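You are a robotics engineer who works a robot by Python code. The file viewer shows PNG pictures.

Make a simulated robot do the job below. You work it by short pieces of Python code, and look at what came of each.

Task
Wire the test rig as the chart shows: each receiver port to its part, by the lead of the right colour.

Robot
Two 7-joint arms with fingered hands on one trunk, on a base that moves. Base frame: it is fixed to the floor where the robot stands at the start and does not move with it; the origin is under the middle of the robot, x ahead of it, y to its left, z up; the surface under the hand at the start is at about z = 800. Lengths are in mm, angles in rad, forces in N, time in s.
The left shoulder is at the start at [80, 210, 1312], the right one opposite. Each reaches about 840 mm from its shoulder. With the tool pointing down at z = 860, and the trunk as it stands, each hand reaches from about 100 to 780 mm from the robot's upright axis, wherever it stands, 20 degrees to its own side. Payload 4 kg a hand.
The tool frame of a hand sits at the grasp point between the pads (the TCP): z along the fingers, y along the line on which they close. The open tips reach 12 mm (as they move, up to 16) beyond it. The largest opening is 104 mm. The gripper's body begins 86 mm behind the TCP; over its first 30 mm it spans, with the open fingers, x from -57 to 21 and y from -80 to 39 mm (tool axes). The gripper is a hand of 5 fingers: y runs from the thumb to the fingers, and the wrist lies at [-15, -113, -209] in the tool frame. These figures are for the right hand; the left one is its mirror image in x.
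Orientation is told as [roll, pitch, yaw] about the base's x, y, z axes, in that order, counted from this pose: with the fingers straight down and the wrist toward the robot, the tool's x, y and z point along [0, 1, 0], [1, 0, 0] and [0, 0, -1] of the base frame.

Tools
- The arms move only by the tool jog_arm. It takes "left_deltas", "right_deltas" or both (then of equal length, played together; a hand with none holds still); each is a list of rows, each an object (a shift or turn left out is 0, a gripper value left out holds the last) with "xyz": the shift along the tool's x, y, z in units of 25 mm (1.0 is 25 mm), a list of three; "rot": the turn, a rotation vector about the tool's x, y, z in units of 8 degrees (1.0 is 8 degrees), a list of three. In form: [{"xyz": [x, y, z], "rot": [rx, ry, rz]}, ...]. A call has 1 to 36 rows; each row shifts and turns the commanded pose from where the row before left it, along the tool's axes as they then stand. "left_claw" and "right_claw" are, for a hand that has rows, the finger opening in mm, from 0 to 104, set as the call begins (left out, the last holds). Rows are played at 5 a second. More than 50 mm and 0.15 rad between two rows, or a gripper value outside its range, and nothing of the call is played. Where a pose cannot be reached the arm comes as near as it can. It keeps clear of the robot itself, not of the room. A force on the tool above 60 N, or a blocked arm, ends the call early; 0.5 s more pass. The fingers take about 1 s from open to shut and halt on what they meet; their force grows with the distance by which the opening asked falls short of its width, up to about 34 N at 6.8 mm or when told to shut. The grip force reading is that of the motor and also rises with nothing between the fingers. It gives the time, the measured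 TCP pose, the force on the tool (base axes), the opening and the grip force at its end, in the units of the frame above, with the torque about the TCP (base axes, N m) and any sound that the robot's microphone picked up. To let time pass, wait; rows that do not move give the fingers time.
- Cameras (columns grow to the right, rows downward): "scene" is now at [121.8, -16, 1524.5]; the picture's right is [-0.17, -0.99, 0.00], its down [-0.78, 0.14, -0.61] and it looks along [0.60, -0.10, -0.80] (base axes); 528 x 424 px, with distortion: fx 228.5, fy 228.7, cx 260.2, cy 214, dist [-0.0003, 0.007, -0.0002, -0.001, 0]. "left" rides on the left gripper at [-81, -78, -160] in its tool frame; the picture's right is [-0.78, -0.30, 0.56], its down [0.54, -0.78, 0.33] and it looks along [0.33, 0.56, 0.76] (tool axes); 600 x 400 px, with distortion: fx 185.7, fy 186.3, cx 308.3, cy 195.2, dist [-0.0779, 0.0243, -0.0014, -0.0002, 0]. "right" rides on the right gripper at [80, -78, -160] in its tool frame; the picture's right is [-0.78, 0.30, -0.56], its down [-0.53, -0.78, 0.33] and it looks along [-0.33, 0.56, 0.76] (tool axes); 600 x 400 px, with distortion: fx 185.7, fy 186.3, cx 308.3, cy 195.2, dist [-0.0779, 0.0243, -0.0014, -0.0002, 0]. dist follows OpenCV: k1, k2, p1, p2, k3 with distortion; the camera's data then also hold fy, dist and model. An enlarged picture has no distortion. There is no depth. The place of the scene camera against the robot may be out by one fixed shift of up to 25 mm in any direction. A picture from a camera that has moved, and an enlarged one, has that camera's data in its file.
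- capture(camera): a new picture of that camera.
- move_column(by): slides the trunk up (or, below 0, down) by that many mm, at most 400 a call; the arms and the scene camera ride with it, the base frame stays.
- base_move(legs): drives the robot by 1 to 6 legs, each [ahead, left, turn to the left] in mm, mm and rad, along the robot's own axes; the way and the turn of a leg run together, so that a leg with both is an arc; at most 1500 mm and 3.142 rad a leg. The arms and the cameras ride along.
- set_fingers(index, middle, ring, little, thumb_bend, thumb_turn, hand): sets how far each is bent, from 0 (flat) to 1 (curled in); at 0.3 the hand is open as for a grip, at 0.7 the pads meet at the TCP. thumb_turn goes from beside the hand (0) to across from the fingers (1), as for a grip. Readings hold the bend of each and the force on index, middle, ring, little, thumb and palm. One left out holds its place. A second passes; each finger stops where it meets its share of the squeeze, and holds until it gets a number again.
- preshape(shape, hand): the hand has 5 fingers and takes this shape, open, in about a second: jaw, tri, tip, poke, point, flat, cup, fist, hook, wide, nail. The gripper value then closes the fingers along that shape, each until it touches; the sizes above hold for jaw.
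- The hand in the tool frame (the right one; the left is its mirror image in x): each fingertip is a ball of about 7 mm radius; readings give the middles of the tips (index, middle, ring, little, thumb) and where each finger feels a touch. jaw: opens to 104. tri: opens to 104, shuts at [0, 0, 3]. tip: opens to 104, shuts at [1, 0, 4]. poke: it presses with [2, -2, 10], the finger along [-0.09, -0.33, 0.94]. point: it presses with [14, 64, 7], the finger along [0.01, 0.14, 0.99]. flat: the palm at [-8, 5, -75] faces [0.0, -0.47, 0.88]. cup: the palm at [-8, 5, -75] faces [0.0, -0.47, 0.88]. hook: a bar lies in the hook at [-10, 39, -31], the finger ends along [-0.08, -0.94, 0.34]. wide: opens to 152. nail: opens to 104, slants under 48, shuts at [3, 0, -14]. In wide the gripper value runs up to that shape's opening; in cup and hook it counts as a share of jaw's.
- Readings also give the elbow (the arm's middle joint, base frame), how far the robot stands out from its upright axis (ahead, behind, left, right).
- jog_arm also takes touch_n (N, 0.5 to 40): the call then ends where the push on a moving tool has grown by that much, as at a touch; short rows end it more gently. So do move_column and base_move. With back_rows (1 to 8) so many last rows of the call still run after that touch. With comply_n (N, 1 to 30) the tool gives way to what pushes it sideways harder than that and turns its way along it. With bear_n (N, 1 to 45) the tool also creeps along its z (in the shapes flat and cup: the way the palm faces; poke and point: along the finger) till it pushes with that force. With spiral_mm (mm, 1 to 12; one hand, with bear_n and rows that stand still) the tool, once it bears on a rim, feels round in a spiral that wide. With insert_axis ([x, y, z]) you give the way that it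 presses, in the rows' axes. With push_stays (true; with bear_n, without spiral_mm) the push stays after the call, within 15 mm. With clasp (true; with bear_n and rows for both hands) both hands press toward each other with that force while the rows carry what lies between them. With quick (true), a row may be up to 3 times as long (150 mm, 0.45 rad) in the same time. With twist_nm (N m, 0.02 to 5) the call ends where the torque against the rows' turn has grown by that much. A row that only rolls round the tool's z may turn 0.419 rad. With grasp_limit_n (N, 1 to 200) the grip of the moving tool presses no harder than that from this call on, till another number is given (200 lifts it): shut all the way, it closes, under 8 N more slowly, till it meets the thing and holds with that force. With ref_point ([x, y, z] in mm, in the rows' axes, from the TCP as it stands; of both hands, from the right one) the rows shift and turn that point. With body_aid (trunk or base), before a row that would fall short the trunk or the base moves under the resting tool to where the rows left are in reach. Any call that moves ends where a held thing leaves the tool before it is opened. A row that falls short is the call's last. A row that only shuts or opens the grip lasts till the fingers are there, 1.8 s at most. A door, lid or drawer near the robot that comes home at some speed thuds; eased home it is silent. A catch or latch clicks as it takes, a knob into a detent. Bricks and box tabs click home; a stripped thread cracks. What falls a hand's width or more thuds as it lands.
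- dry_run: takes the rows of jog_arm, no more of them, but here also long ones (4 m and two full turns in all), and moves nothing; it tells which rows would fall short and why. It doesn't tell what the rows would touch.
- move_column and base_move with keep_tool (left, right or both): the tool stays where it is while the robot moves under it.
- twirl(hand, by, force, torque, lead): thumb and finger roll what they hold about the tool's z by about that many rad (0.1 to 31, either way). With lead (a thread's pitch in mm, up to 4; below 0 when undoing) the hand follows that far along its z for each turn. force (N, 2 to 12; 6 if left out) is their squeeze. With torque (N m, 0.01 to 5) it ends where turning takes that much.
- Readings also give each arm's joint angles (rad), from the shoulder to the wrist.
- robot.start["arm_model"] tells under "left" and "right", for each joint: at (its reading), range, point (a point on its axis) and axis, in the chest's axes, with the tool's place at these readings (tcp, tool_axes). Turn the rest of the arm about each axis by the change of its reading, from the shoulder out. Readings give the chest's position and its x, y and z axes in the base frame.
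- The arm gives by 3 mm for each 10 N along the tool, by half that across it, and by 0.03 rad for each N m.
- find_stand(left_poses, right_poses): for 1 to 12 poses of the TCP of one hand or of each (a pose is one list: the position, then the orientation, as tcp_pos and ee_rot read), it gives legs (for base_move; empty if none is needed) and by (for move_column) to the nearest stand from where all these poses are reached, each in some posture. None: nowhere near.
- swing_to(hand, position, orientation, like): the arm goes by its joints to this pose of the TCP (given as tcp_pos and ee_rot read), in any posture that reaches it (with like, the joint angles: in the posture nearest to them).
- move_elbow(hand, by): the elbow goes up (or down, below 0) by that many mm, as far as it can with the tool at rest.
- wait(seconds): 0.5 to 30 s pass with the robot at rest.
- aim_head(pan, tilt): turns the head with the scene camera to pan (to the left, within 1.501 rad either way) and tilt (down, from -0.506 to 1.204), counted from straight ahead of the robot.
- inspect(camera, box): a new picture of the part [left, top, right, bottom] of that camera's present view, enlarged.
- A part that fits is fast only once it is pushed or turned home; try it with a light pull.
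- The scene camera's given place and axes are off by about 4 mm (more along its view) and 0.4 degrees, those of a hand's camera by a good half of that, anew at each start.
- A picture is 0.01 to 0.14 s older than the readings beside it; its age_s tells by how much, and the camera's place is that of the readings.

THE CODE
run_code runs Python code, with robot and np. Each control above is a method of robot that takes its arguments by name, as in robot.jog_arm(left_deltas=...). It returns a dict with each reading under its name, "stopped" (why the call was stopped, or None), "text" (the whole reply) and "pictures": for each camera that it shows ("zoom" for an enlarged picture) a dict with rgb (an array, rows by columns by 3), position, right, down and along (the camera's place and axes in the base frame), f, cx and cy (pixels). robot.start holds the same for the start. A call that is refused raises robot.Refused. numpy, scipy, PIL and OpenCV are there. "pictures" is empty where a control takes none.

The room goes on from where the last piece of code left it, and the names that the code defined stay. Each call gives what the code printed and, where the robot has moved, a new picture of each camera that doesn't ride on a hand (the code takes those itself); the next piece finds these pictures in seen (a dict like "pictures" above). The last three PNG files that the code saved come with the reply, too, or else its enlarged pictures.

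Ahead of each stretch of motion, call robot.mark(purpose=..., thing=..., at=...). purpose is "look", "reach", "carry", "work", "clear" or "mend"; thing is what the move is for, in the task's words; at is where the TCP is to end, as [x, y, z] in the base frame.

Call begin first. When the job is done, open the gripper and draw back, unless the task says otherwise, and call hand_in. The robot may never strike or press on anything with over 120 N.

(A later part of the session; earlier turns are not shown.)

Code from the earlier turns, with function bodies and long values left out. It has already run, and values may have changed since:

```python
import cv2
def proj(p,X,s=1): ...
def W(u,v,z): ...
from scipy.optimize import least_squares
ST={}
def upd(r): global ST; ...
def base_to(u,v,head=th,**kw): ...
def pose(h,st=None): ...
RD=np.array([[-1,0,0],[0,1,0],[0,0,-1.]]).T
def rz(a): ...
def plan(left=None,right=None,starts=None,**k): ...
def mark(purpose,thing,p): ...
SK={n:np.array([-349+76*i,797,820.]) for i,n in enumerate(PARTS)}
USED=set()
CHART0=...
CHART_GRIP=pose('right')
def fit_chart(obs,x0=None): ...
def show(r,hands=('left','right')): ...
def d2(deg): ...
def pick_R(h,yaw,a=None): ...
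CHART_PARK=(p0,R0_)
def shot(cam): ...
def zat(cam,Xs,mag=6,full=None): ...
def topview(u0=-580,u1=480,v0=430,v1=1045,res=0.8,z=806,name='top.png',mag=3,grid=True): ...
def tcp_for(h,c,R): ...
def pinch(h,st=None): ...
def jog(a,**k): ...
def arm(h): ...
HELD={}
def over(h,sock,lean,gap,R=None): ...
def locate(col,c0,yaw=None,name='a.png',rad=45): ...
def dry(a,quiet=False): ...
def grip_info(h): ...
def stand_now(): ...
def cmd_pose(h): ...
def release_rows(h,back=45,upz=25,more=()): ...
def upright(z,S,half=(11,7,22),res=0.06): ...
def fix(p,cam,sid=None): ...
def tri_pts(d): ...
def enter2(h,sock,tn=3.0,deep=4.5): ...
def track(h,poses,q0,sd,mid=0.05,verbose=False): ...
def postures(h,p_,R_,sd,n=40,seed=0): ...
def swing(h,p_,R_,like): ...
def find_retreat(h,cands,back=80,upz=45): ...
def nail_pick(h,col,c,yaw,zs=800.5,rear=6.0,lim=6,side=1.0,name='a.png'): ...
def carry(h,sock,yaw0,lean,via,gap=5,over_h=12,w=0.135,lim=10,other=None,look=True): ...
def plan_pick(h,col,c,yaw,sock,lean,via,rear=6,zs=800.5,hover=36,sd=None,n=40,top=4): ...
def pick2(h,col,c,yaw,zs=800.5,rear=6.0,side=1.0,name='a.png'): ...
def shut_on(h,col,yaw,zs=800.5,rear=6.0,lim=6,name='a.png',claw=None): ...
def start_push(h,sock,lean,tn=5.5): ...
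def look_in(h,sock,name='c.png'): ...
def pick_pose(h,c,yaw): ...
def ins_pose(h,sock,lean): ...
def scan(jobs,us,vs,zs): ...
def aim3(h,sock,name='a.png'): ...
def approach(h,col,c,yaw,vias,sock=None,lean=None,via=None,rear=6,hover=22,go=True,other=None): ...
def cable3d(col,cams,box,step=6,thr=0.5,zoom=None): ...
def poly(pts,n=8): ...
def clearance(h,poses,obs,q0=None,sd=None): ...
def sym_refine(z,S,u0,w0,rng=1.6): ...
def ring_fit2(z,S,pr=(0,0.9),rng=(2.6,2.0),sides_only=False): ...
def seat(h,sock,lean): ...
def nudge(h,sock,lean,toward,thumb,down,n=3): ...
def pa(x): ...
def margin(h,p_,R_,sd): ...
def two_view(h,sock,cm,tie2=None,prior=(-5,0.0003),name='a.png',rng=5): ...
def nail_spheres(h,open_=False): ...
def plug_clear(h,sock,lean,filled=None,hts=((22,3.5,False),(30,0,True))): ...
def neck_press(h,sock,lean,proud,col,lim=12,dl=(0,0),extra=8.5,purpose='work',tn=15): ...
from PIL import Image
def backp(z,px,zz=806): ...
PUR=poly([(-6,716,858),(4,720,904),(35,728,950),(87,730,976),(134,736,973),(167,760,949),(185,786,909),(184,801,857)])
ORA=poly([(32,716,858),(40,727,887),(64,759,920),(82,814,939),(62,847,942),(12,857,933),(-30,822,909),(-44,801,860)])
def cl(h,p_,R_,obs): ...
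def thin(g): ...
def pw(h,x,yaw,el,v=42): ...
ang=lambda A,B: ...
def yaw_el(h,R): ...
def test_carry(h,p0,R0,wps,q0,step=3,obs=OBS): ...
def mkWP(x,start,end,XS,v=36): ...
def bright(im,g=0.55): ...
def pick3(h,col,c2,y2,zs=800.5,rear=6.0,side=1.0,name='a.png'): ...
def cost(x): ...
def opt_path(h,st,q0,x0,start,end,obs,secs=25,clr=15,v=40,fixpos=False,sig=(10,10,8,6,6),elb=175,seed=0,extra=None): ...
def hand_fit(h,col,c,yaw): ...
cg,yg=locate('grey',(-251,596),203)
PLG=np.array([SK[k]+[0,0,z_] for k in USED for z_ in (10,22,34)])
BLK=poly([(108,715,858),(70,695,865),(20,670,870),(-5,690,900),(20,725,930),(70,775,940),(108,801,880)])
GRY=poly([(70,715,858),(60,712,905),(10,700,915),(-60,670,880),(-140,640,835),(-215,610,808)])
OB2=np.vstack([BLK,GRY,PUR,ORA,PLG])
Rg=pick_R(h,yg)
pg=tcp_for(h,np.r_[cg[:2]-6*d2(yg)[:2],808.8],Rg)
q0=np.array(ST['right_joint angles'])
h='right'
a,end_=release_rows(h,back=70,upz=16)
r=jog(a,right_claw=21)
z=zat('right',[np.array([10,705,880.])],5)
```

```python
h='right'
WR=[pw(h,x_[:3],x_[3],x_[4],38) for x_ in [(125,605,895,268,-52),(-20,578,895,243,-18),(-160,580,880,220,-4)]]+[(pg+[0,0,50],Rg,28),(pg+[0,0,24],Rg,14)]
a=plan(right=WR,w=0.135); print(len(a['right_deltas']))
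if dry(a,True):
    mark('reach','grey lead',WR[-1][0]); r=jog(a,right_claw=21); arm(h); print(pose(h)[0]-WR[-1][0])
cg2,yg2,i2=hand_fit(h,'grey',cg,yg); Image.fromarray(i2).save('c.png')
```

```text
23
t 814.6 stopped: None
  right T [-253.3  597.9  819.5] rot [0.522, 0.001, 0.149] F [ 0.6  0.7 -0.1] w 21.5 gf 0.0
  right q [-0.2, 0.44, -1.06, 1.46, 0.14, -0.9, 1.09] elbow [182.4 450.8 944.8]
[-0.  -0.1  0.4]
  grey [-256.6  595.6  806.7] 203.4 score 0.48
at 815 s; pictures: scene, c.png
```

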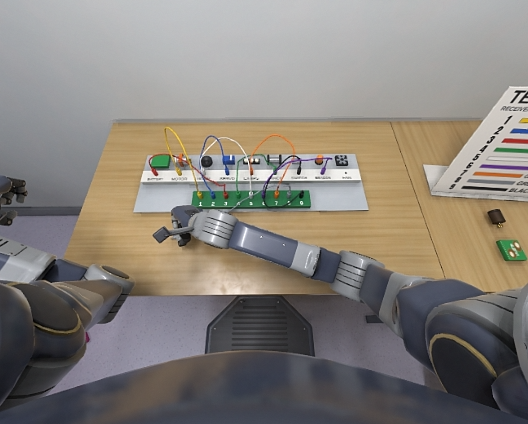

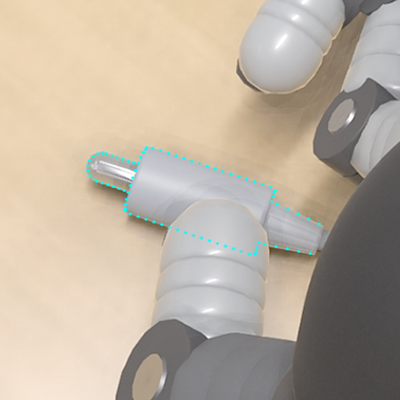

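```python
h='right'; y=pick3(h,'grey',cg2,yg2); print(y)
if y is not None:
    st=cmd_pose(h); pR=pose(h)[0]; tgF,RnF=over(h,'FAN',275,6)
    WR=[(pR+[0,0,14],st[1],7),pw(h,(-215,585,880),212,-4,30),pw(h,(-40,575,915),235,-12,36),pw(h,(130,610,920),254,-40,36),pw(h,(250,690,905),270,-76,30),pw(h,(264,765,880),275,-89,22),(tgF+[0,0,8],RnF,14),(tgF,RnF,8)]
    test_carry(h,*st,WR,np.array(ST['right_joint angles']),step=3,obs=np.vstack([PUR,ORA,PLG,BLK]))
    a=plan(right=WR,starts={h:st},w=0.14); print(len(a['right_deltas']),dry(a,True))
```

```text
down: pinch [-252.   598.   808.7] want [-251.5  598.9  809.8] [0.0, 0.0, 0.0, 0.0, 0.1, 0.0] None
 on table: pinch [-251.9  597.9  808.4] [1.5, 0.1, 0.0, 0.0, 1.6, 0.0] [[-2.8, 20.8, -8.8], None, None, None, [-1.9, -21.1, -7.4]]
 shut: pinch [-252.4  598.9  807. ]
 grip right: w 7.3 f [6.1, 0.0, 0.0, 0.0, 6.9, 0.0] sep 21.4 | idx tip[  3.8   8.6 -14.2] al -0.6 dn 1.8 y -3.4 ang 28 | thb tip[  3.1 -12.8 -15. ] al 0.5 dn 3.5 y 2.7 ang 52
  held: rear 5.7 yaw off 4.2 score 0.52
203.35315192803034
rows 29
0 [-257.0, 597.0, 794.0] [-0.21, 0.42, -1.06, 1.38, 0.13, -0.82, 1.09] e 0.0 m 1.18 E [180. 447. 941.] W [-104.  540.  968.] sh 434 (48, 14)
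3 [-243.0, 592.0, 828.0] [-0.15, 0.42, -1.07, 1.52, 0.2, -0.94, 0.98] e 0.0 m 1.05 E [188. 448. 942.] W [ -91.  541. 1005.] sh 406 (52, 14)
6 [-168.0, 580.0, 876.0] [0.18, 0.36, -1.14, 1.8, 0.42, -1.19, 0.53] e 0.0 m 0.76 E [222. 425. 935.] W [ -20.  552. 1061.] sh 338 (83, 14)
9 [-64.0, 575.0, 896.0] [0.62, 0.26, -1.2, 1.99, 0.67, -1.47, -0.02] e 0.0 m 0.54 E [242. 378. 927.] W [  77.  569. 1089.] sh 289 (65, 14)
12 [40.0, 593.0, 903.0] [1.01, 0.24, -1.24, 2.1, 0.76, -1.67, -0.55] e 0.0 m 0.34 E [250. 349. 926.] W [ 160.  571. 1108.] sh 261 (67, 14)
15 [139.0, 622.0, 905.0] [1.38, 0.24, -1.26, 2.11, 0.85, -1.73, -1.14] e 0.0 m 0.28 E [254. 326. 926.] W [ 242.  562. 1112.] sh 256 (64, 14)
18 [212.0, 674.0, 900.0] [1.55, 0.19, -1.13, 1.97, 0.98, -1.62, -1.8] e 0.0 m 0.32 E [235. 315. 923.] W [ 319.  558. 1079.] sh 294 (67, 14)
21 [255.0, 731.0, 889.0] [1.44, 0.28, -0.97, 1.71, 1.2, -1.45, -2.26] e 0.0 m 0.42 E [259. 325. 927.] W [ 373.  582. 1032.] sh 361 (69, 2)
24 [261.0, 787.0, 871.0] [1.26, 0.39, -0.9, 1.45, 1.38, -1.27, -2.51] e 0.0 m 0.49 E [288. 348. 936.] W [389. 625. 991.] sh 420 (42, 3)
27 [258.0, 812.0, 853.0] [1.16, 0.43, -0.88, 1.32, 1.43, -1.18, -2.58] e 0.0 m 0.42 E [297. 363. 941.] W [386. 649. 971.] sh 446 (29, 3)
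28 [258.0, 812.0, 851.0] [1.15, 0.43, -0.87, 1.32, 1.43, -1.18, -2.59] e 0.0 m 0.41 E [296. 363. 941.] W [386. 649. 969.] sh 447 (29, 3)
29 True
at 818 s; pictures: scene, a.png
```

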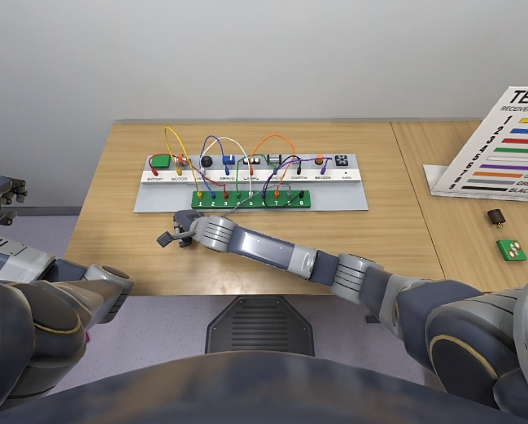

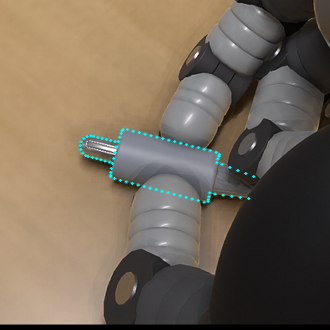

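```python
h='right'; a=plan(right=WR[:4]+[pw(h,(215,665,910),265,-65,30)],starts={h:st},w=0.135); print(len(a['right_deltas']))
if dry(a,True):
    mark('carry','grey lead to FAN',tgF); r=jog(a,grasp_limit_n=7); grip_info(h); arm(h)
z=robot.inspect(camera='scene',box=[220,140,370,260])['pictures']['zoom']; Image.fromarray(z['rgb']).resize((1056,848),Image.BICUBIC).save('b.png')
Image.fromarray(bright(zat(h,[pinch(h)],2)['rgb'],0.8)).save('c.png')
```

```text
20
t 822.3 stopped: None
  right T [218.1 675.  898. ] rot [-0.613, -0.004, 1.224] F [0.  0.2 0.2] w 6.5 gf 2.8
 grip right: w 6.5 f [3.7, 0.1, 0.0, 0.1, 3.6, 0.1] sep 22.8 | idx tip[  3.8   9.3 -13. ] al -0.6 dn 0.3 y -5.2 ang 4 | thb tip[  2.1 -13.3 -15. ] al 0.5 dn 1.4 y 6.3 ang 13
  right q [1.5, 0.14, -1.03, 1.98, 0.94, -1.65, -1.87] elbow [220.8 319.2 922.1]
at 822 s; pictures: scene, b.png, c.png
```

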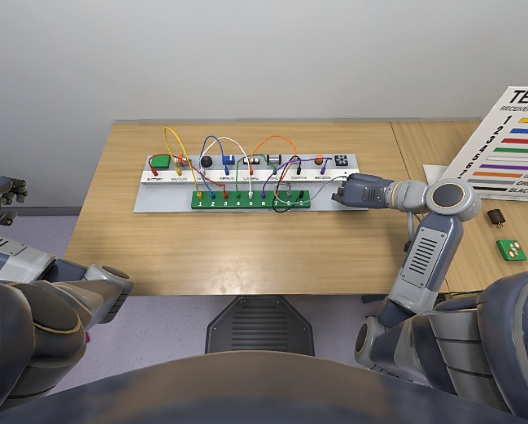

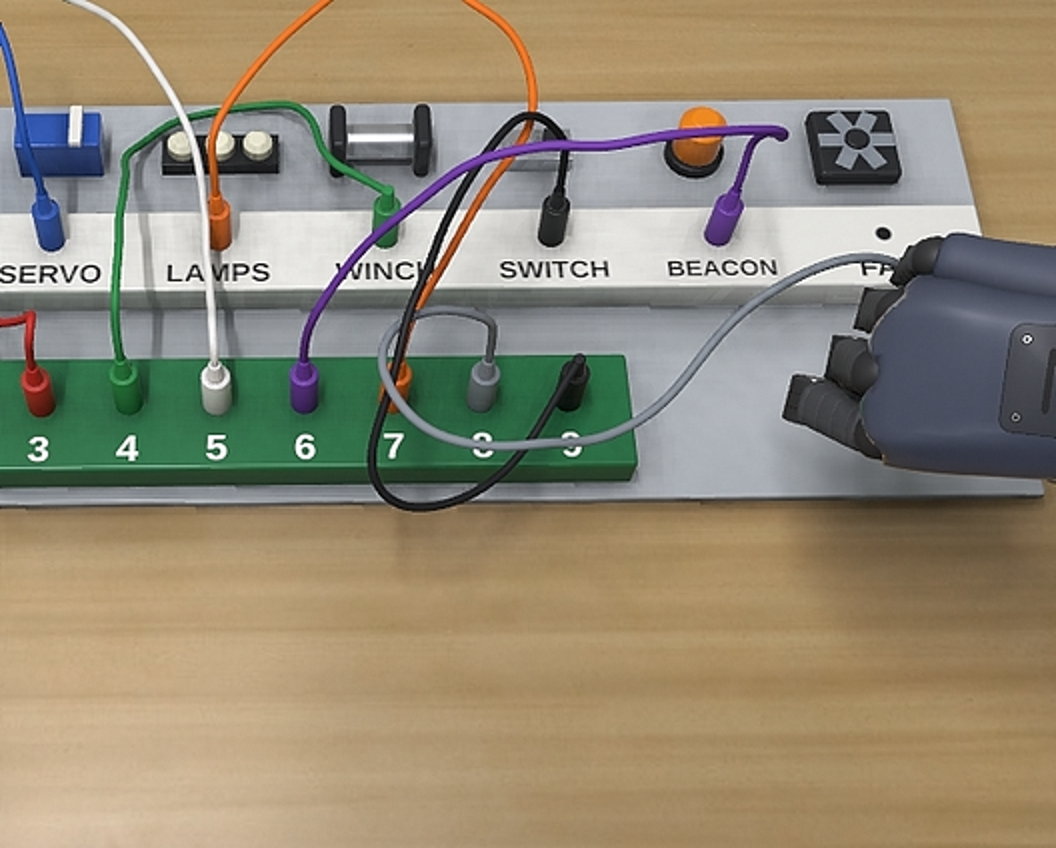

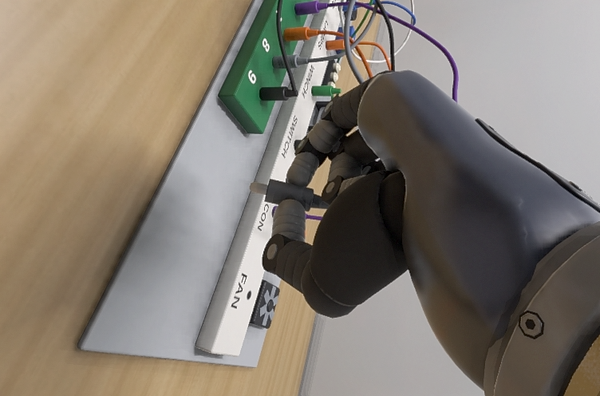

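```python
h='right'; st=cmd_pose(h); a=plan(right=[pw(h,(258,745,884),273,-86,22),(tgF+[0,0,9],RnF,14),(tgF,RnF,8)],starts={h:st},w=0.12); print(len(a['right_deltas']))
if dry(a,True):
    mark('carry','grey lead to FAN',tgF); r=jog(a,grasp_limit_n=7); grip_info(h); print(pose(h)[0]-tgF); HELD[h]['leanh']=275
    if not r['stopped'] and ST['right_finger forces'][0]>1: aim3(h,'FAN'); Image.fromarray(bright(Image.open('a.png'),0.8)).save('a.png')
z=robot.inspect(camera='scene',box=[240,130,390,250])['pictures']['zoom']; Image.fromarray(z['rgb']).save('b.png')
```

```text
12
t 825.0 stopped: None
  right T [255.7 810.6 850.7] rot [-1.049, -0.002, 1.397] F [-0.   0.9 -0.6] w 6.5 gf 3.4
 grip right: w 6.5 f [3.5, 0.0, 0.0, 0.0, 3.3, 0.1] sep 21.2 | idx tip[  3.4   8.1 -14.1] al -0.0 dn 1.4 y -4.2 ang 18 | thb tip[  3.  -13.1 -14.5] al 1.2 dn 0.6 y 5.7 ang 6
[-1.8 -1.2 -0.5]
  tie [-0.2 -0.1  0.2] score 0.39
  fit along,side,lean [-0.8  1.5  7.3] score 0.63 | rim lean -1.6 score 0.48 dz 0.3
  tip - socket: side 1.9 depth -0.9 up 6.4; lever 27.4
at 827 s; pictures: scene, a.png, b.png
```

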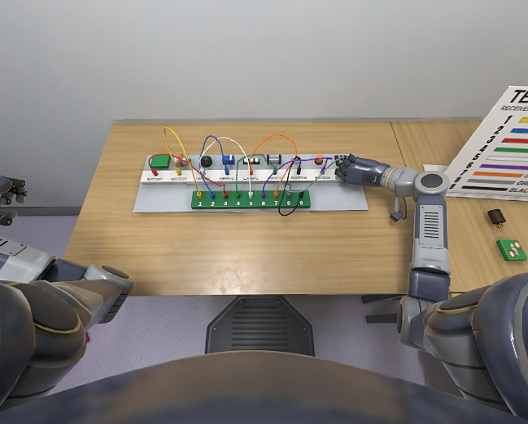

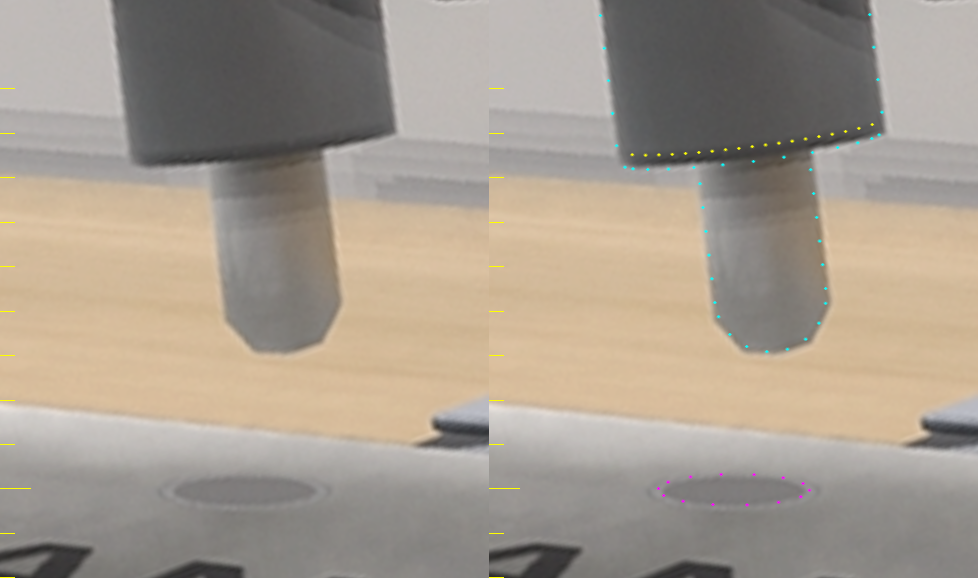

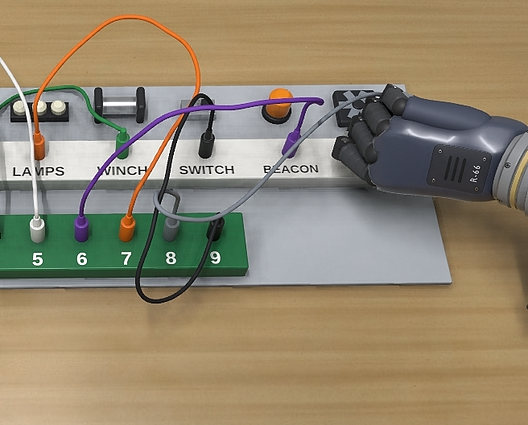

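```python
h='right'; r=enter2(h,'FAN',tn=3)
pr=look_in(h,'FAN'); Image.fromarray(bright(Image.open('c.png'),0.8)).save('c.png'); print(pinch(h),SK['FAN'])
```

```text
t 829.5 stopped: None
  right T [257.9 810.9 840.3] rot [-0.995, -0.117, 1.392] F [-0.2 -0.1  2.1] w 5.8 gf 6.6
 grip right: w 5.8 f [4.9, 0.1, 0.1, 0.0, 4.3, 0.0] sep 23.1 | idx tip[  3.6   9.1 -13.2] al 0.3 dn 2.7 y -5.0 ang 29 | thb tip[  1.7 -13.8 -15.4] al 3.8 dn 2.4 y 5.8 ang 23
  in by 4.0, moved [  2.2   0.3 -10.4] planned [  0.6   0.6 -10.9]
  seen: proud 7.4 side -0.0 pin leans -2.2 score 0.59
[259.9 797.6 845.8] [259.9 801.5 822.4]
at 829 s; pictures: scene, c.png
```

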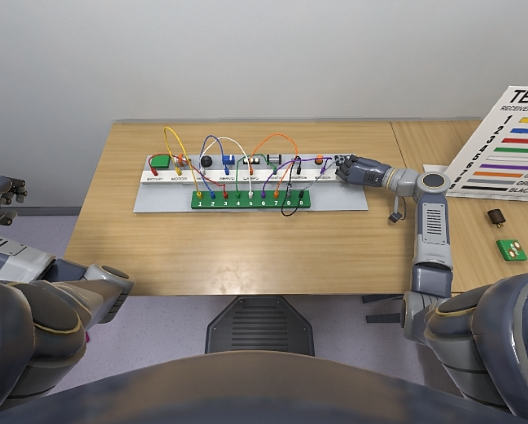

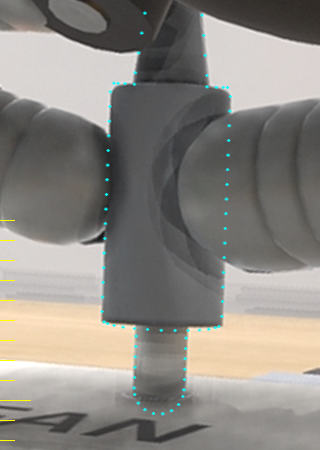

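```python
ok=seat('right','FAN',275); print(ok)
for n in ('a.png','c.png'): Image.fromarray(bright(Image.open(n),0.8)).save(n)
```

```text
t 831.0 stopped: stopped in row 5 (right hand): the force on the tool changed by as much as was asked; the commanded pose now lies on the row's line, as far along as the tool got
  right T [257.3 810.  836.9] rot [-0.997, -0.153, 1.393] F [ 0.7 -0.3  1.6] w 5.1 gf 9.7
 grip right: w 5.1 f [9.9, 0.0, 0.0, 0.0, 10.0, 0.0] sep 23.1 | idx tip[  3.6   9.1 -13.2] al 1.3 dn 3.1 y -5.0 ang 31 | thb tip[  1.7 -13.8 -15.4] al 4.2 dn 4.0 y 5.6 ang 36
  down 3.3999999999999773
  seen: proud 5.0 side 1.5 pin leans -3.6 score 0.60
t 833.2 stopped: None
  right T [257.  816.4 852.7] rot [-1.046, -0.001, 1.405] F [ 0.3  0.1 -0.8] w 18.6 gf 0.2
  off [ 0.2 -1.5  0.3] [0.0, 0.0, 0.0, 0.1, 0.0, 0.0]
t 837.2 stopped: stopped in row 10 (right hand): the force on the tool changed by as much as was asked; the commanded pose now lies on the row's line, as far along as the tool got
  right T [256.1 814.5 847.8] rot [-1.046, -0.028, 1.403] F [-0.9  0.7  4.1] w 0.9 gf 12.3
  ! heard: snap
 grip right: w 0.9 f [11.5, 0.0, 0.0, 0.1, 9.3, 0.0] sep 15.3 | idx tip[  4.1   5.  -14.4] al 2.1 dn -0.8 y -2.6 ang -16 | thb tip[  2.  -10.1 -15.7] al 2.2 dn -1.2 y 5.3 ang -12
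  down 4.900000000000091
True
at 837 s; pictures: scene, a.png, c.png
```

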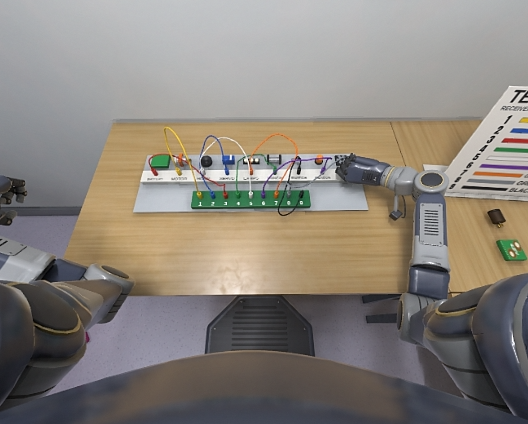

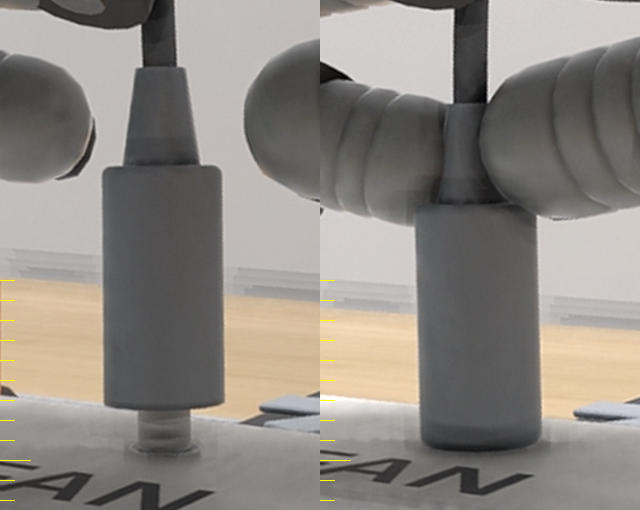

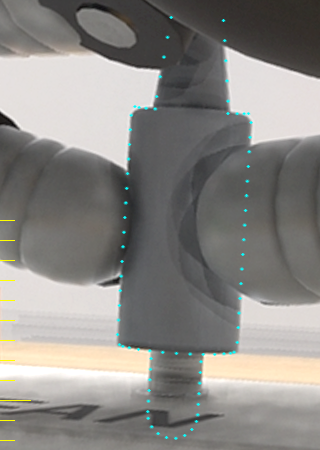

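```python
h='right'; a,end_=release_rows(h,back=85,upz=30)
if dry(a,True):
    mark('clear','grey lead',end_[0]); r=jog(a,right_claw=21); print(r['right_finger forces']); arm(h)
print(CHART0); print(CHART_GRIP); print(CHART_PARK); print(RD)
topview(-450,350,560,1000,0.65)
```

```text
t 839.4 stopped: None
  right T [264.3 733.  878.5] rot [-1.048, -0.026, 1.404] F [-0.3 -0.4  0.1] w 20.8 gf 0.1
[0.0, 0.1, 0.0, 0.0, 0.0, 0.0]
  right q [1.47, 0.2, -0.87, 1.61, 1.31, -1.48, -2.57] elbow [236.9 320.8 922.6]
{'TL': array([ -92.5,  590.9, 1089.5]), 'TR': array([ 325.9,  572.3, 1088.5]), 'FL': array([-96.9, 482.1, 802.4]), 'FR': array([321. , 464.6, 802.6]), 'BL': array([-91. , 601.3, 803.5]), 'BR': array([326.9, 583.8, 803.7])}
(array([ 113.6,  569.2, 1048. ]), array([[-1. ,  0. , -0. ],
       [ 0. ,  1. , -0.3],
       [-0. , -0.3, -1. ]]))
(array([ 742.8,  799.7, 1051.2]), array([[-1. ,  0. , -0. ],
       [ 0. ,  0.9, -0.4],
       [ 0. , -0.4, -0.9]]))
[[-1.  0.  0.]
 [ 0.  1.  0.]
 [ 0.  0. -1.]]
at 839 s; pictures: scene, top.png
```

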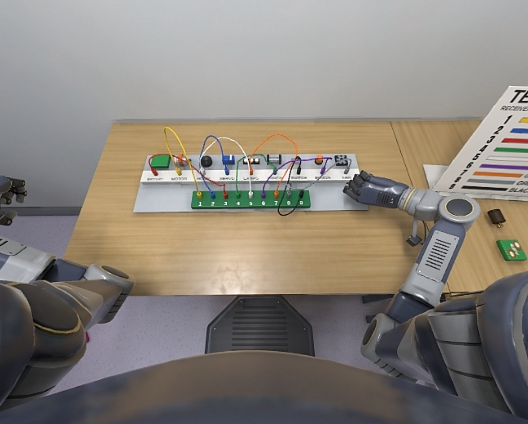

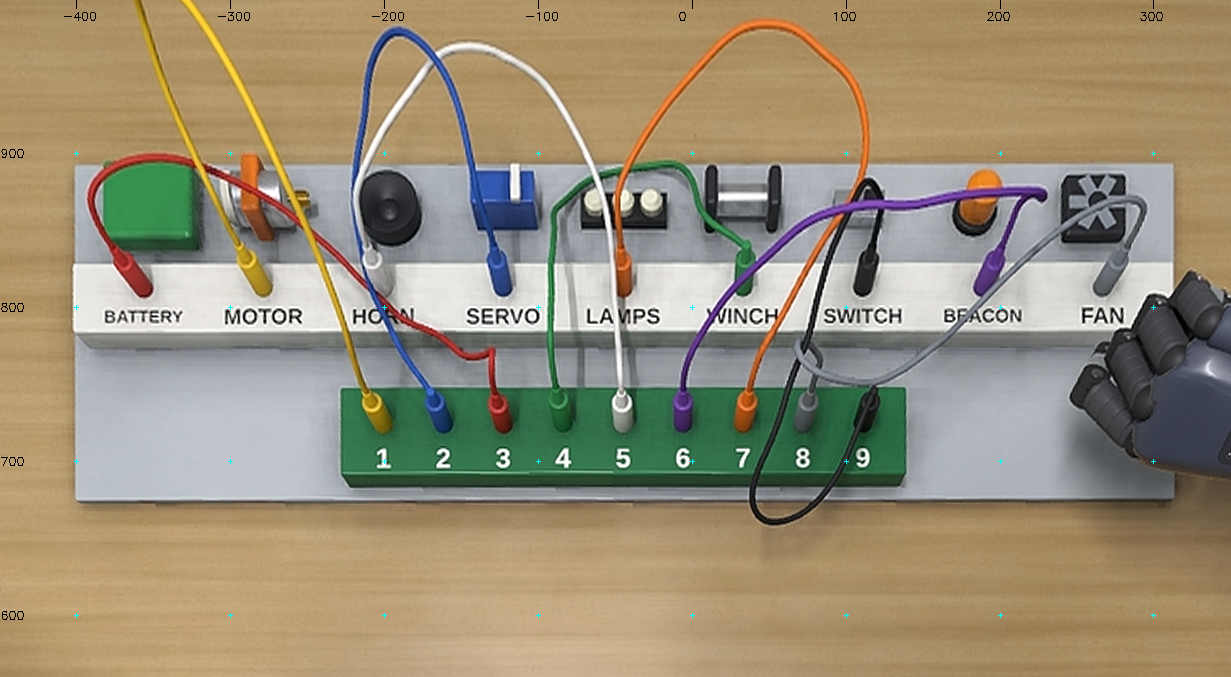

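```python
parts=['BATTERY','MOTOR','HORN','SERVO','LAMPS','WINCH','SWITCH','BEACON','FAN']; ports=['P%d'%i for i in range(1,10)]
for cm,nm in (('scene','a.png'),('right','b.png')):
    full=shot(cm); rows=[]
    for names in (parts,ports):
        ims=[]
        for k in names:
            try:
                z=zat(cm,[SK[k]+[0,0,12]],6,full); im=upright(z,SK[k],(14,12,40),0.2)
            except Exception as e: im=np.zeros((260,140,3),np.uint8)
            im=np.ascontiguousarray(im); cv2.putText(im,k,(18,12),0,0.45,(255,0,255),1); ims.append(im)
        rows.append(np.hstack(ims))
    Image.fromarray(np.vstack(rows)).save(nm)
```

```text
at 839 s; pictures: a.png, b.png
```

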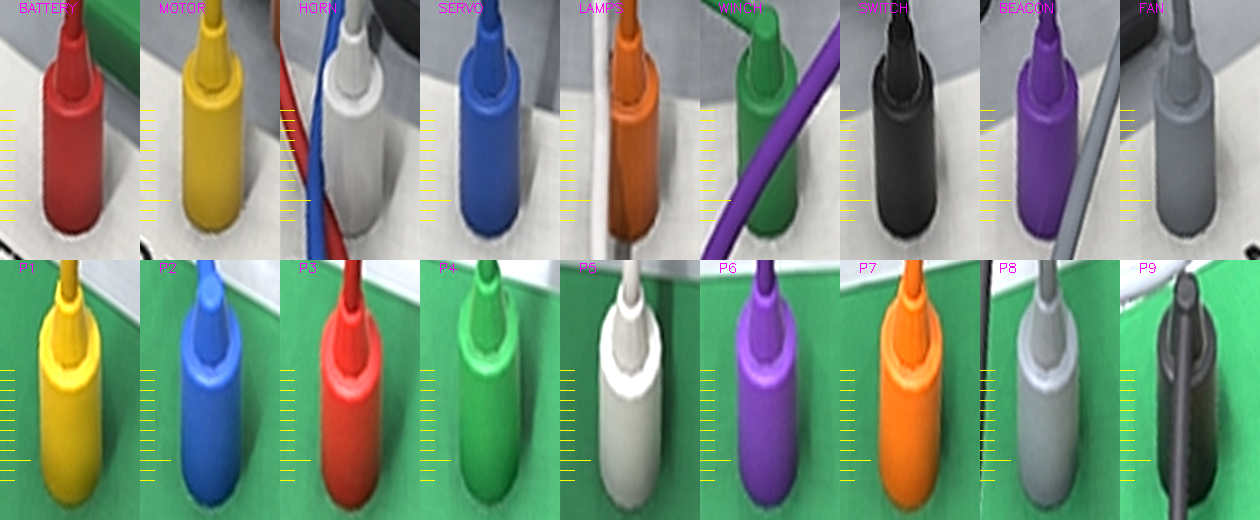

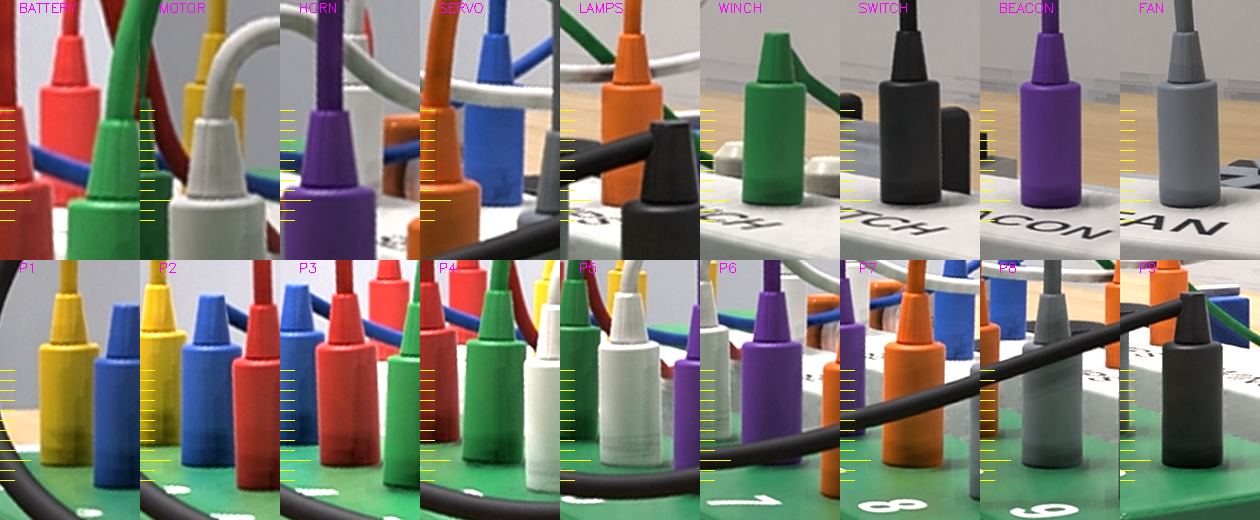

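```python
print({k:v for k,v in ST.items() if k not in('pictures','text') and 'finger' not in k and 'joint' not in k})
z=robot.inspect(camera='scene',box=[180,240,410,424])['pictures']['zoom']; z=fix(z,'scene'); Image.fromarray(bright(z['rgb'],0.7)).save('a.png'); ZF=z
z=robot.inspect(camera='scene',box=[378,80,528,280])['pictures']['zoom']; z=fix(z,'scene'); Image.fromarray(z['rgb']).save('b.png'); ZC=z
print(ZF['rgb'].shape,ZC['rgb'].shape)
```

```text
{'stopped': None, 'clock': 839.4, 'left_tcp_pos': [738.9, 400.5, 949.7], 'left_ee_rot': [0.267, 0.012, -0.256], 'left_ft_force': [0.1, 0.0, 0.8], 'left_torque': [0.03, 0.03, -0.02], 'left_grip_width': 21.8, 'left_shape': 'nail', 'left_bend': [0.72, 0.93, 0.95, 0.96, 0.5, 1.0], 'left_elbow': [493.6, 212.1, 948.4], 'right_tcp_pos': [641.2, -442.8, 878.5], 'right_ee_rot': [-1.048, -0.026, 1.404], 'right_ft_force': [-0.3, 0.4, 0.1], 'right_torque': [0.0, 0.0, 0.01], 'right_grip_width': 20.8, 'right_shape': 'nail', 'right_bend': [0.72, 0.93, 0.95, 0.96, 0.5, 1.0], 'right_elbow': [249.6, -311.0, 922.6], 'trunk travel left (down, up)': [-595.0, 245.0], 'robot x, y, heading': [253.4, -42.8, -0.266], 'stands out': [481.0, 270.0, 603.0, 475.0], 'chest position': [253.8, -43.5, 1220.4], 'chest axes': [[0.9649, -0.2627, -0.0015], [0.2627, 0.9649, -0.0005], [0.0016, 0.0001, 1.0]], 'head pan, tilt': [0.0, 1.119]}
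(425, 528, 3) (425, 528, 3)
at 839 s; pictures: a.png, b.png
```

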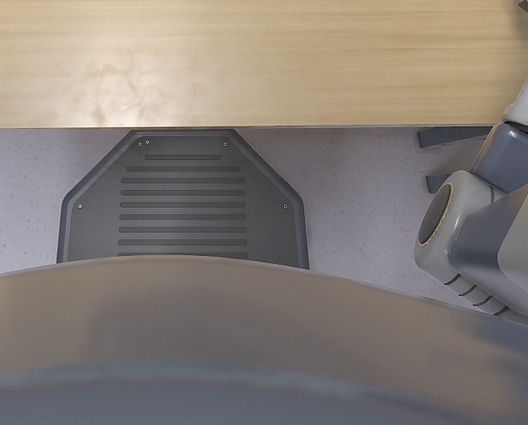

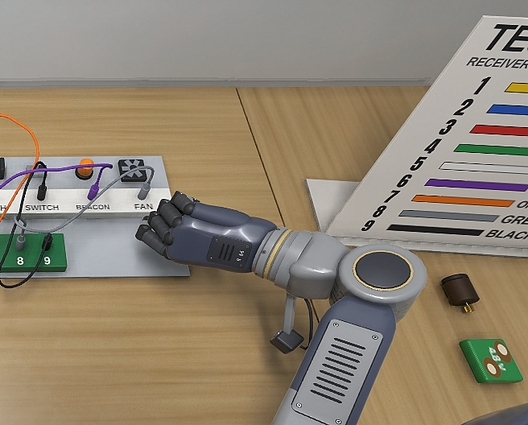

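```python
for px in ((418,133),(421,148),(427,177),(429,193)): print('leg',backp(ZF,px,0))
for zz in (60,150,250): print('base',zz,[np.round(backp(ZF,px,zz)).tolist() for px in ((63,203),(304,203),(130,130),(236,130))])
print('FL',backp(ZC,(315,238),802),'BL',backp(ZC,(306,179),803),'TL',backp(ZC,(483,15),1089.5))
print('motor',backp(ZC,(460,290),812),'battery',backp(ZC,(490,358),815))
print(yaw_el('right',CHART_PARK[1]),np.round(CHART_PARK[1],3),np.round(CHART_GRIP[1],3))
h='right'
for s_ in ((120,290,1431,0),(145,295,1431,0),(155,295,1400,0),(140,300,1400,0)):
    print(s_,[ [(round(m,2),np.round(q,2).tolist(),np.round(E).tolist()) for q,m,E in postures(h,p_,R_,s_,25)[:2]] for p_,R_ in ((CHART_PARK[0]-70*CHART_PARK[1][:,2],CHART_PARK[1]),CHART_GRIP)])
Image.new('RGB',(8,8)).save('s.png')
```

```text
leg [583.2 506.1   0. ]
leg [583.5 470.1   0. ]
leg [584.6 402.9   0. ]
leg [582. 367.   0.]
base 60 [[-301.0, 353.0, 60.0], [261.0, 349.0, 60.0], [-151.0, 513.0, 60.0], [111.0, 511.0, 60.0]]
base 150 [[-283.0, 354.0, 150.0], [243.0, 350.0, 150.0], [-142.0, 504.0, 150.0], [102.0, 502.0, 150.0]]
base 250 [[-262.0, 355.0, 250.0], [222.0, 351.0, 250.0], [-132.0, 493.0, 250.0], [93.0, 491.0, 250.0]]
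FL [514.3 738.8 802. ] BL [534.6 846.9 803. ] TL [ 532.7  835.9 1089.5]
motor [679.9 647.  812. ] battery [671.1 548.3 815. ]
[-181.  -27.   21.] [[-1.   0.  -0. ]
 [ 0.   0.9 -0.4]
 [ 0.  -0.4 -0.9]] [[-1.   0.  -0. ]
 [ 0.   1.  -0.3]
 [-0.  -0.3 -1. ]]
(120, 290, 1431, 0) [[], [(np.float64(0.5), [0.1, 1.36, -2.07, 1.98, -2.29, 1.39, -1.01], [376.0, 660.0, 1379.0]), (np.float64(0.49), [0.94, -0.66, -1.43, 1.98, -0.78, -1.48, 0.3], [191.0, 242.0, 1196.0])]]
(145, 295, 1431, 0) [[(np.float64(0.2), [0.66, 1.44, 1.63, 0.23, 1.79, 1.27, 2.22], [520.0, 621.0, 1394.0]), (np.float64(0.2), [0.82, 1.33, -0.41, 0.23, 0.61, -1.34, -0.73], [570.0, 562.0, 1342.0])], [(np.float64(0.49), [-0.03, 1.42, -2.08, 1.92, -2.21, 1.35, -0.95], [362.0, 671.0, 1396.0]), (np.float64(0.46), [0.95, -0.69, -1.5, 1.92, -0.83, -1.48, 0.37], [209.0, 246.0, 1201.0])]]
(155, 295, 1400, 0) [[(np.float64(0.35), [0.57, 1.5, 1.64, 0.38, 1.78, 1.33, 2.17], [509.0, 635.0, 1381.0]), (np.float64(0.35), [0.85, 1.32, -0.48, 0.38, 0.65, -1.45, -0.66], [585.0, 555.0, 1308.0])], [(np.float64(0.56), [-0.06, 1.5, -2.01, 1.94, -2.1, 1.38, -0.96], [365.0, 673.0, 1387.0]), (np.float64(0.43), [0.03, 1.28, -1.86, 1.94, 0.89, -1.58, 2.05], [391.0, 661.0, 1319.0])]]
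(140, 300, 1400, 0) [[(np.float64(0.25), [0.64, 1.5, 1.63, 0.29, 1.78, 1.33, 2.19], [513.0, 629.0, 1379.0]), (np.float64(0.25), [0.85, 1.36, -0.46, 0.29, 0.65, -1.42, -0.71], [573.0, 562.0, 1320.0])], [(np.float64(0.54), [-0.02, 1.5, -2.02, 2.0, -2.13, 1.38, -0.94], [361.0, 678.0, 1388.0]), (np.float64(0.42), [0.07, 1.27, -1.88, 2.0, 0.86, -1.58, 2.06], [390.0, 664.0, 1317.0])]]
at 839 s; pictures: s.png
```

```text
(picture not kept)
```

```python
mark('reach','chart',CHART_PARK[0])
r=robot.move_column(by=182); show(r)
if not r['stopped']:
    r=base_to(155,295)
    if not r['stopped']:
        r=robot.aim_head(pan=-0.62,tilt=0.78); upd(r)
sd=stand_now(); print(sd); arm('right'); arm('left')
Image.new('RGB',(8,8)).save('s.png')
```

```text
t 842.2 stopped: None
  left T [-578.1  613.  1131.6] rot [0.265, 0.014, -0.257] F [-0.1 -0.2 -0.3] w 21.8 gf 0.0
  right T [ 264.   731.4 1059.5] rot [-1.048, -0.029, 1.403] F [ 0.2 -0.3  0.3] w 20.8 gf 0.0
leg [  39.8 -178.2] 0.007691270704839215
t 844.2 stopped: None
  left T [-402.   646.7 1132.9] rot [0.267, 0.014, -0.25] F [ 0.3 -0.   0.4] w 21.8 gf 0.1
  right T [ 437.9  774.3 1058. ] rot [-1.049, -0.027, 1.41] F [-0.1 -0.1  1. ] w 20.8 gf 0.0
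base [155.  291.8   0. ] -14.667719555349075
(np.float64(151.9290678844792), np.float64(295.99612146858686), np.float64(1402.8), np.float64(0.1322804446509268))
  right q [1.5, 0.21, -0.92, 1.61, 1.32, -1.47, -2.57] elbow [ 416.7  360.9 1105.5]
  left q [0.91, 0.52, 0.23, 1.76, 0.35, -1.75, -1.06] elbow [-158.   459.5 1130.7]
at 846 s; pictures: scene, s.png
```

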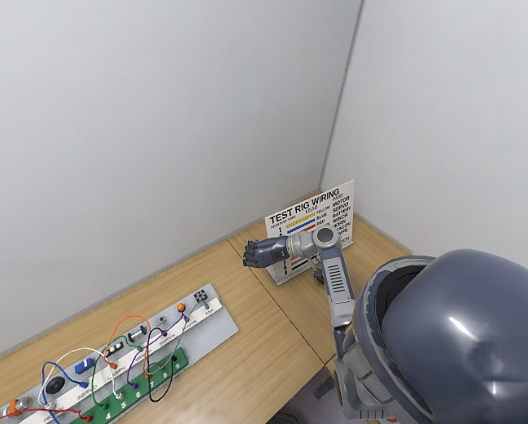

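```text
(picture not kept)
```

```python
ZC=fix(robot.inspect(camera='scene',box=[240,170,385,286+0])['pictures']['zoom'],'scene'); 
ZC=fix(robot.inspect(camera='scene',box=[235,172,385,292])['pictures']['zoom'],'scene'); im=cv2.resize(ZC['rgb'],None,fx=2,fy=2,interpolation=cv2.INTER_CUBIC)
for X in ((532,730,802),(949,694,802),(534,825,1090)):
    q=proj(ZC,W(*X))[0]; print(q); cv2.drawMarker(im,(int(q[0]*2+.5),int(q[1]*2+.5)),(255,0,0),0,10,1)
Image.fromarray(im).save('a.png')
Image.fromarray(shot('right')['rgb']).resize((1200,800)).save('b.png')
```

```text
[150.2 395.2]
[415.3 245.2]
[105.2 168.2]
at 846 s; pictures: a.png, b.png
```

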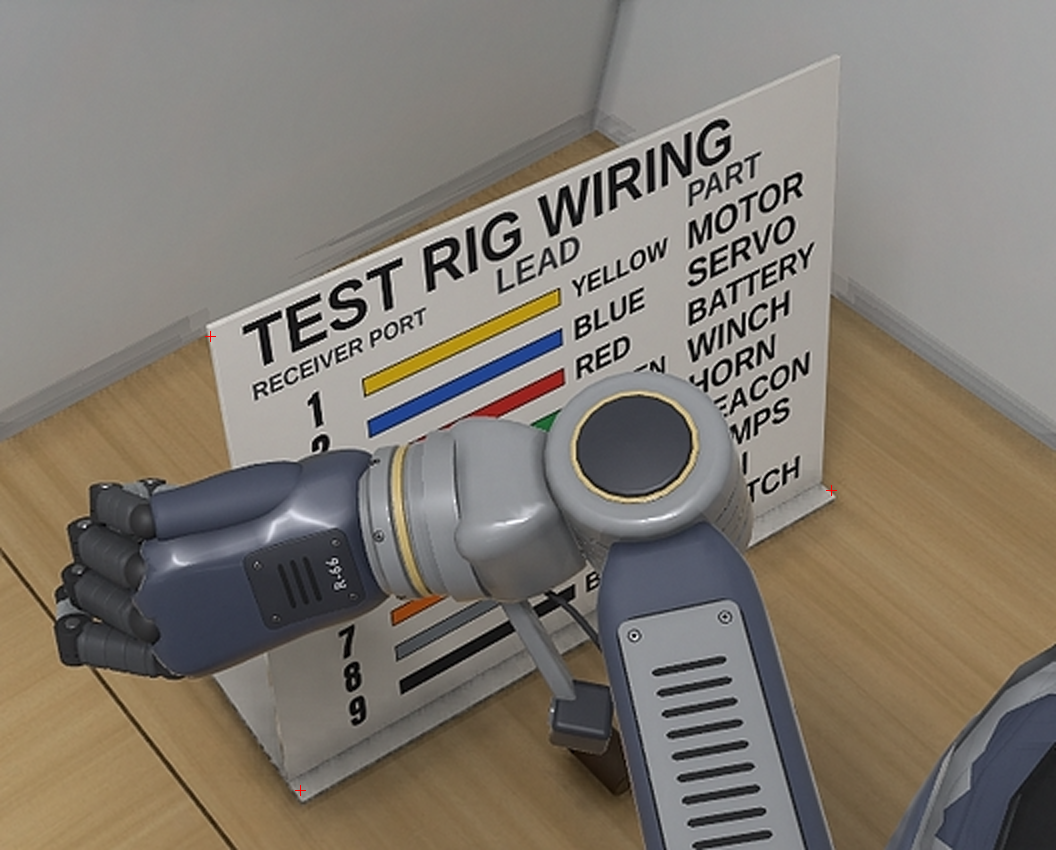

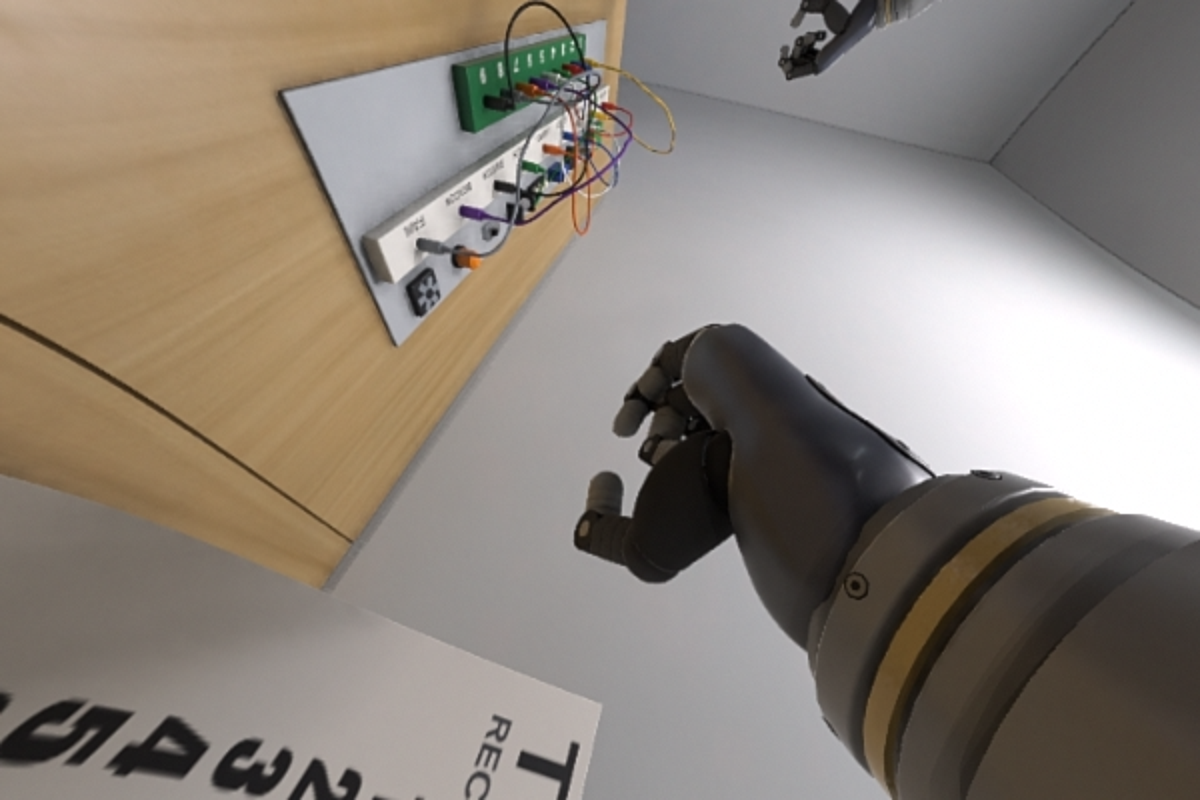

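```python
c0=np.array([114,569,1048.]); ZR=fix(shot('right'),'right')
obs=[('TL',ZC,208,327,2),('TR',ZC,838,57,2),('FL',ZC,303,800,2),('FR',ZC,835,497,2),('TL',ZR,601,704,2)]
def res_(x):
    o=[]
    for n,p,u,v,s in obs: o+=list(proj(p,W(*(rz(x[0])@(CHART0[n]-c0)+c0+[x[1],x[2],0])),s)[0]-[u,v])
    return np.array(o)
s=least_squares(res_,[-2.5,630,230]); print(s.x,np.round(s.fun,1))
Rc,dc,cs=fit_chart(obs,np.r_[0,0,np.radians(s.x[0]),s.x[1],s.x[2],0]); print({k:np.round(v) for k,v in cs.items()})
GP=(CHART_GRIP[0]+[s.x[1],s.x[2],0],rz(s.x[0])@CHART_GRIP[1]); print(GP[0],CHART_PARK[0],ang(GP[1],CHART_PARK[1])); CY=s.x[0]
Image.new('RGB',(8,8)).save('s.png')
```

```text
[ -2.4 628.  232.3] [-1.3 -0.2 -3.   1.3 -0.8  3.6 -1.2  2.3 -1.7  5. ]
rot deg [ 0.5 -0.4 -2.6] shift [627.  231.    1.8] res 2.598998564155181
{'TL': array([ 535.,  831., 1090.]), 'TR': array([ 953.,  794., 1092.]), 'FL': array([528., 725., 802.]), 'FR': array([945., 689., 805.]), 'BL': array([539., 844., 804.]), 'BR': array([956., 807., 807.])}
[ 741.5  801.5 1048. ] [ 742.8  799.7 1051.2] 5.0950765051724
at 846 s; pictures: s.png
```

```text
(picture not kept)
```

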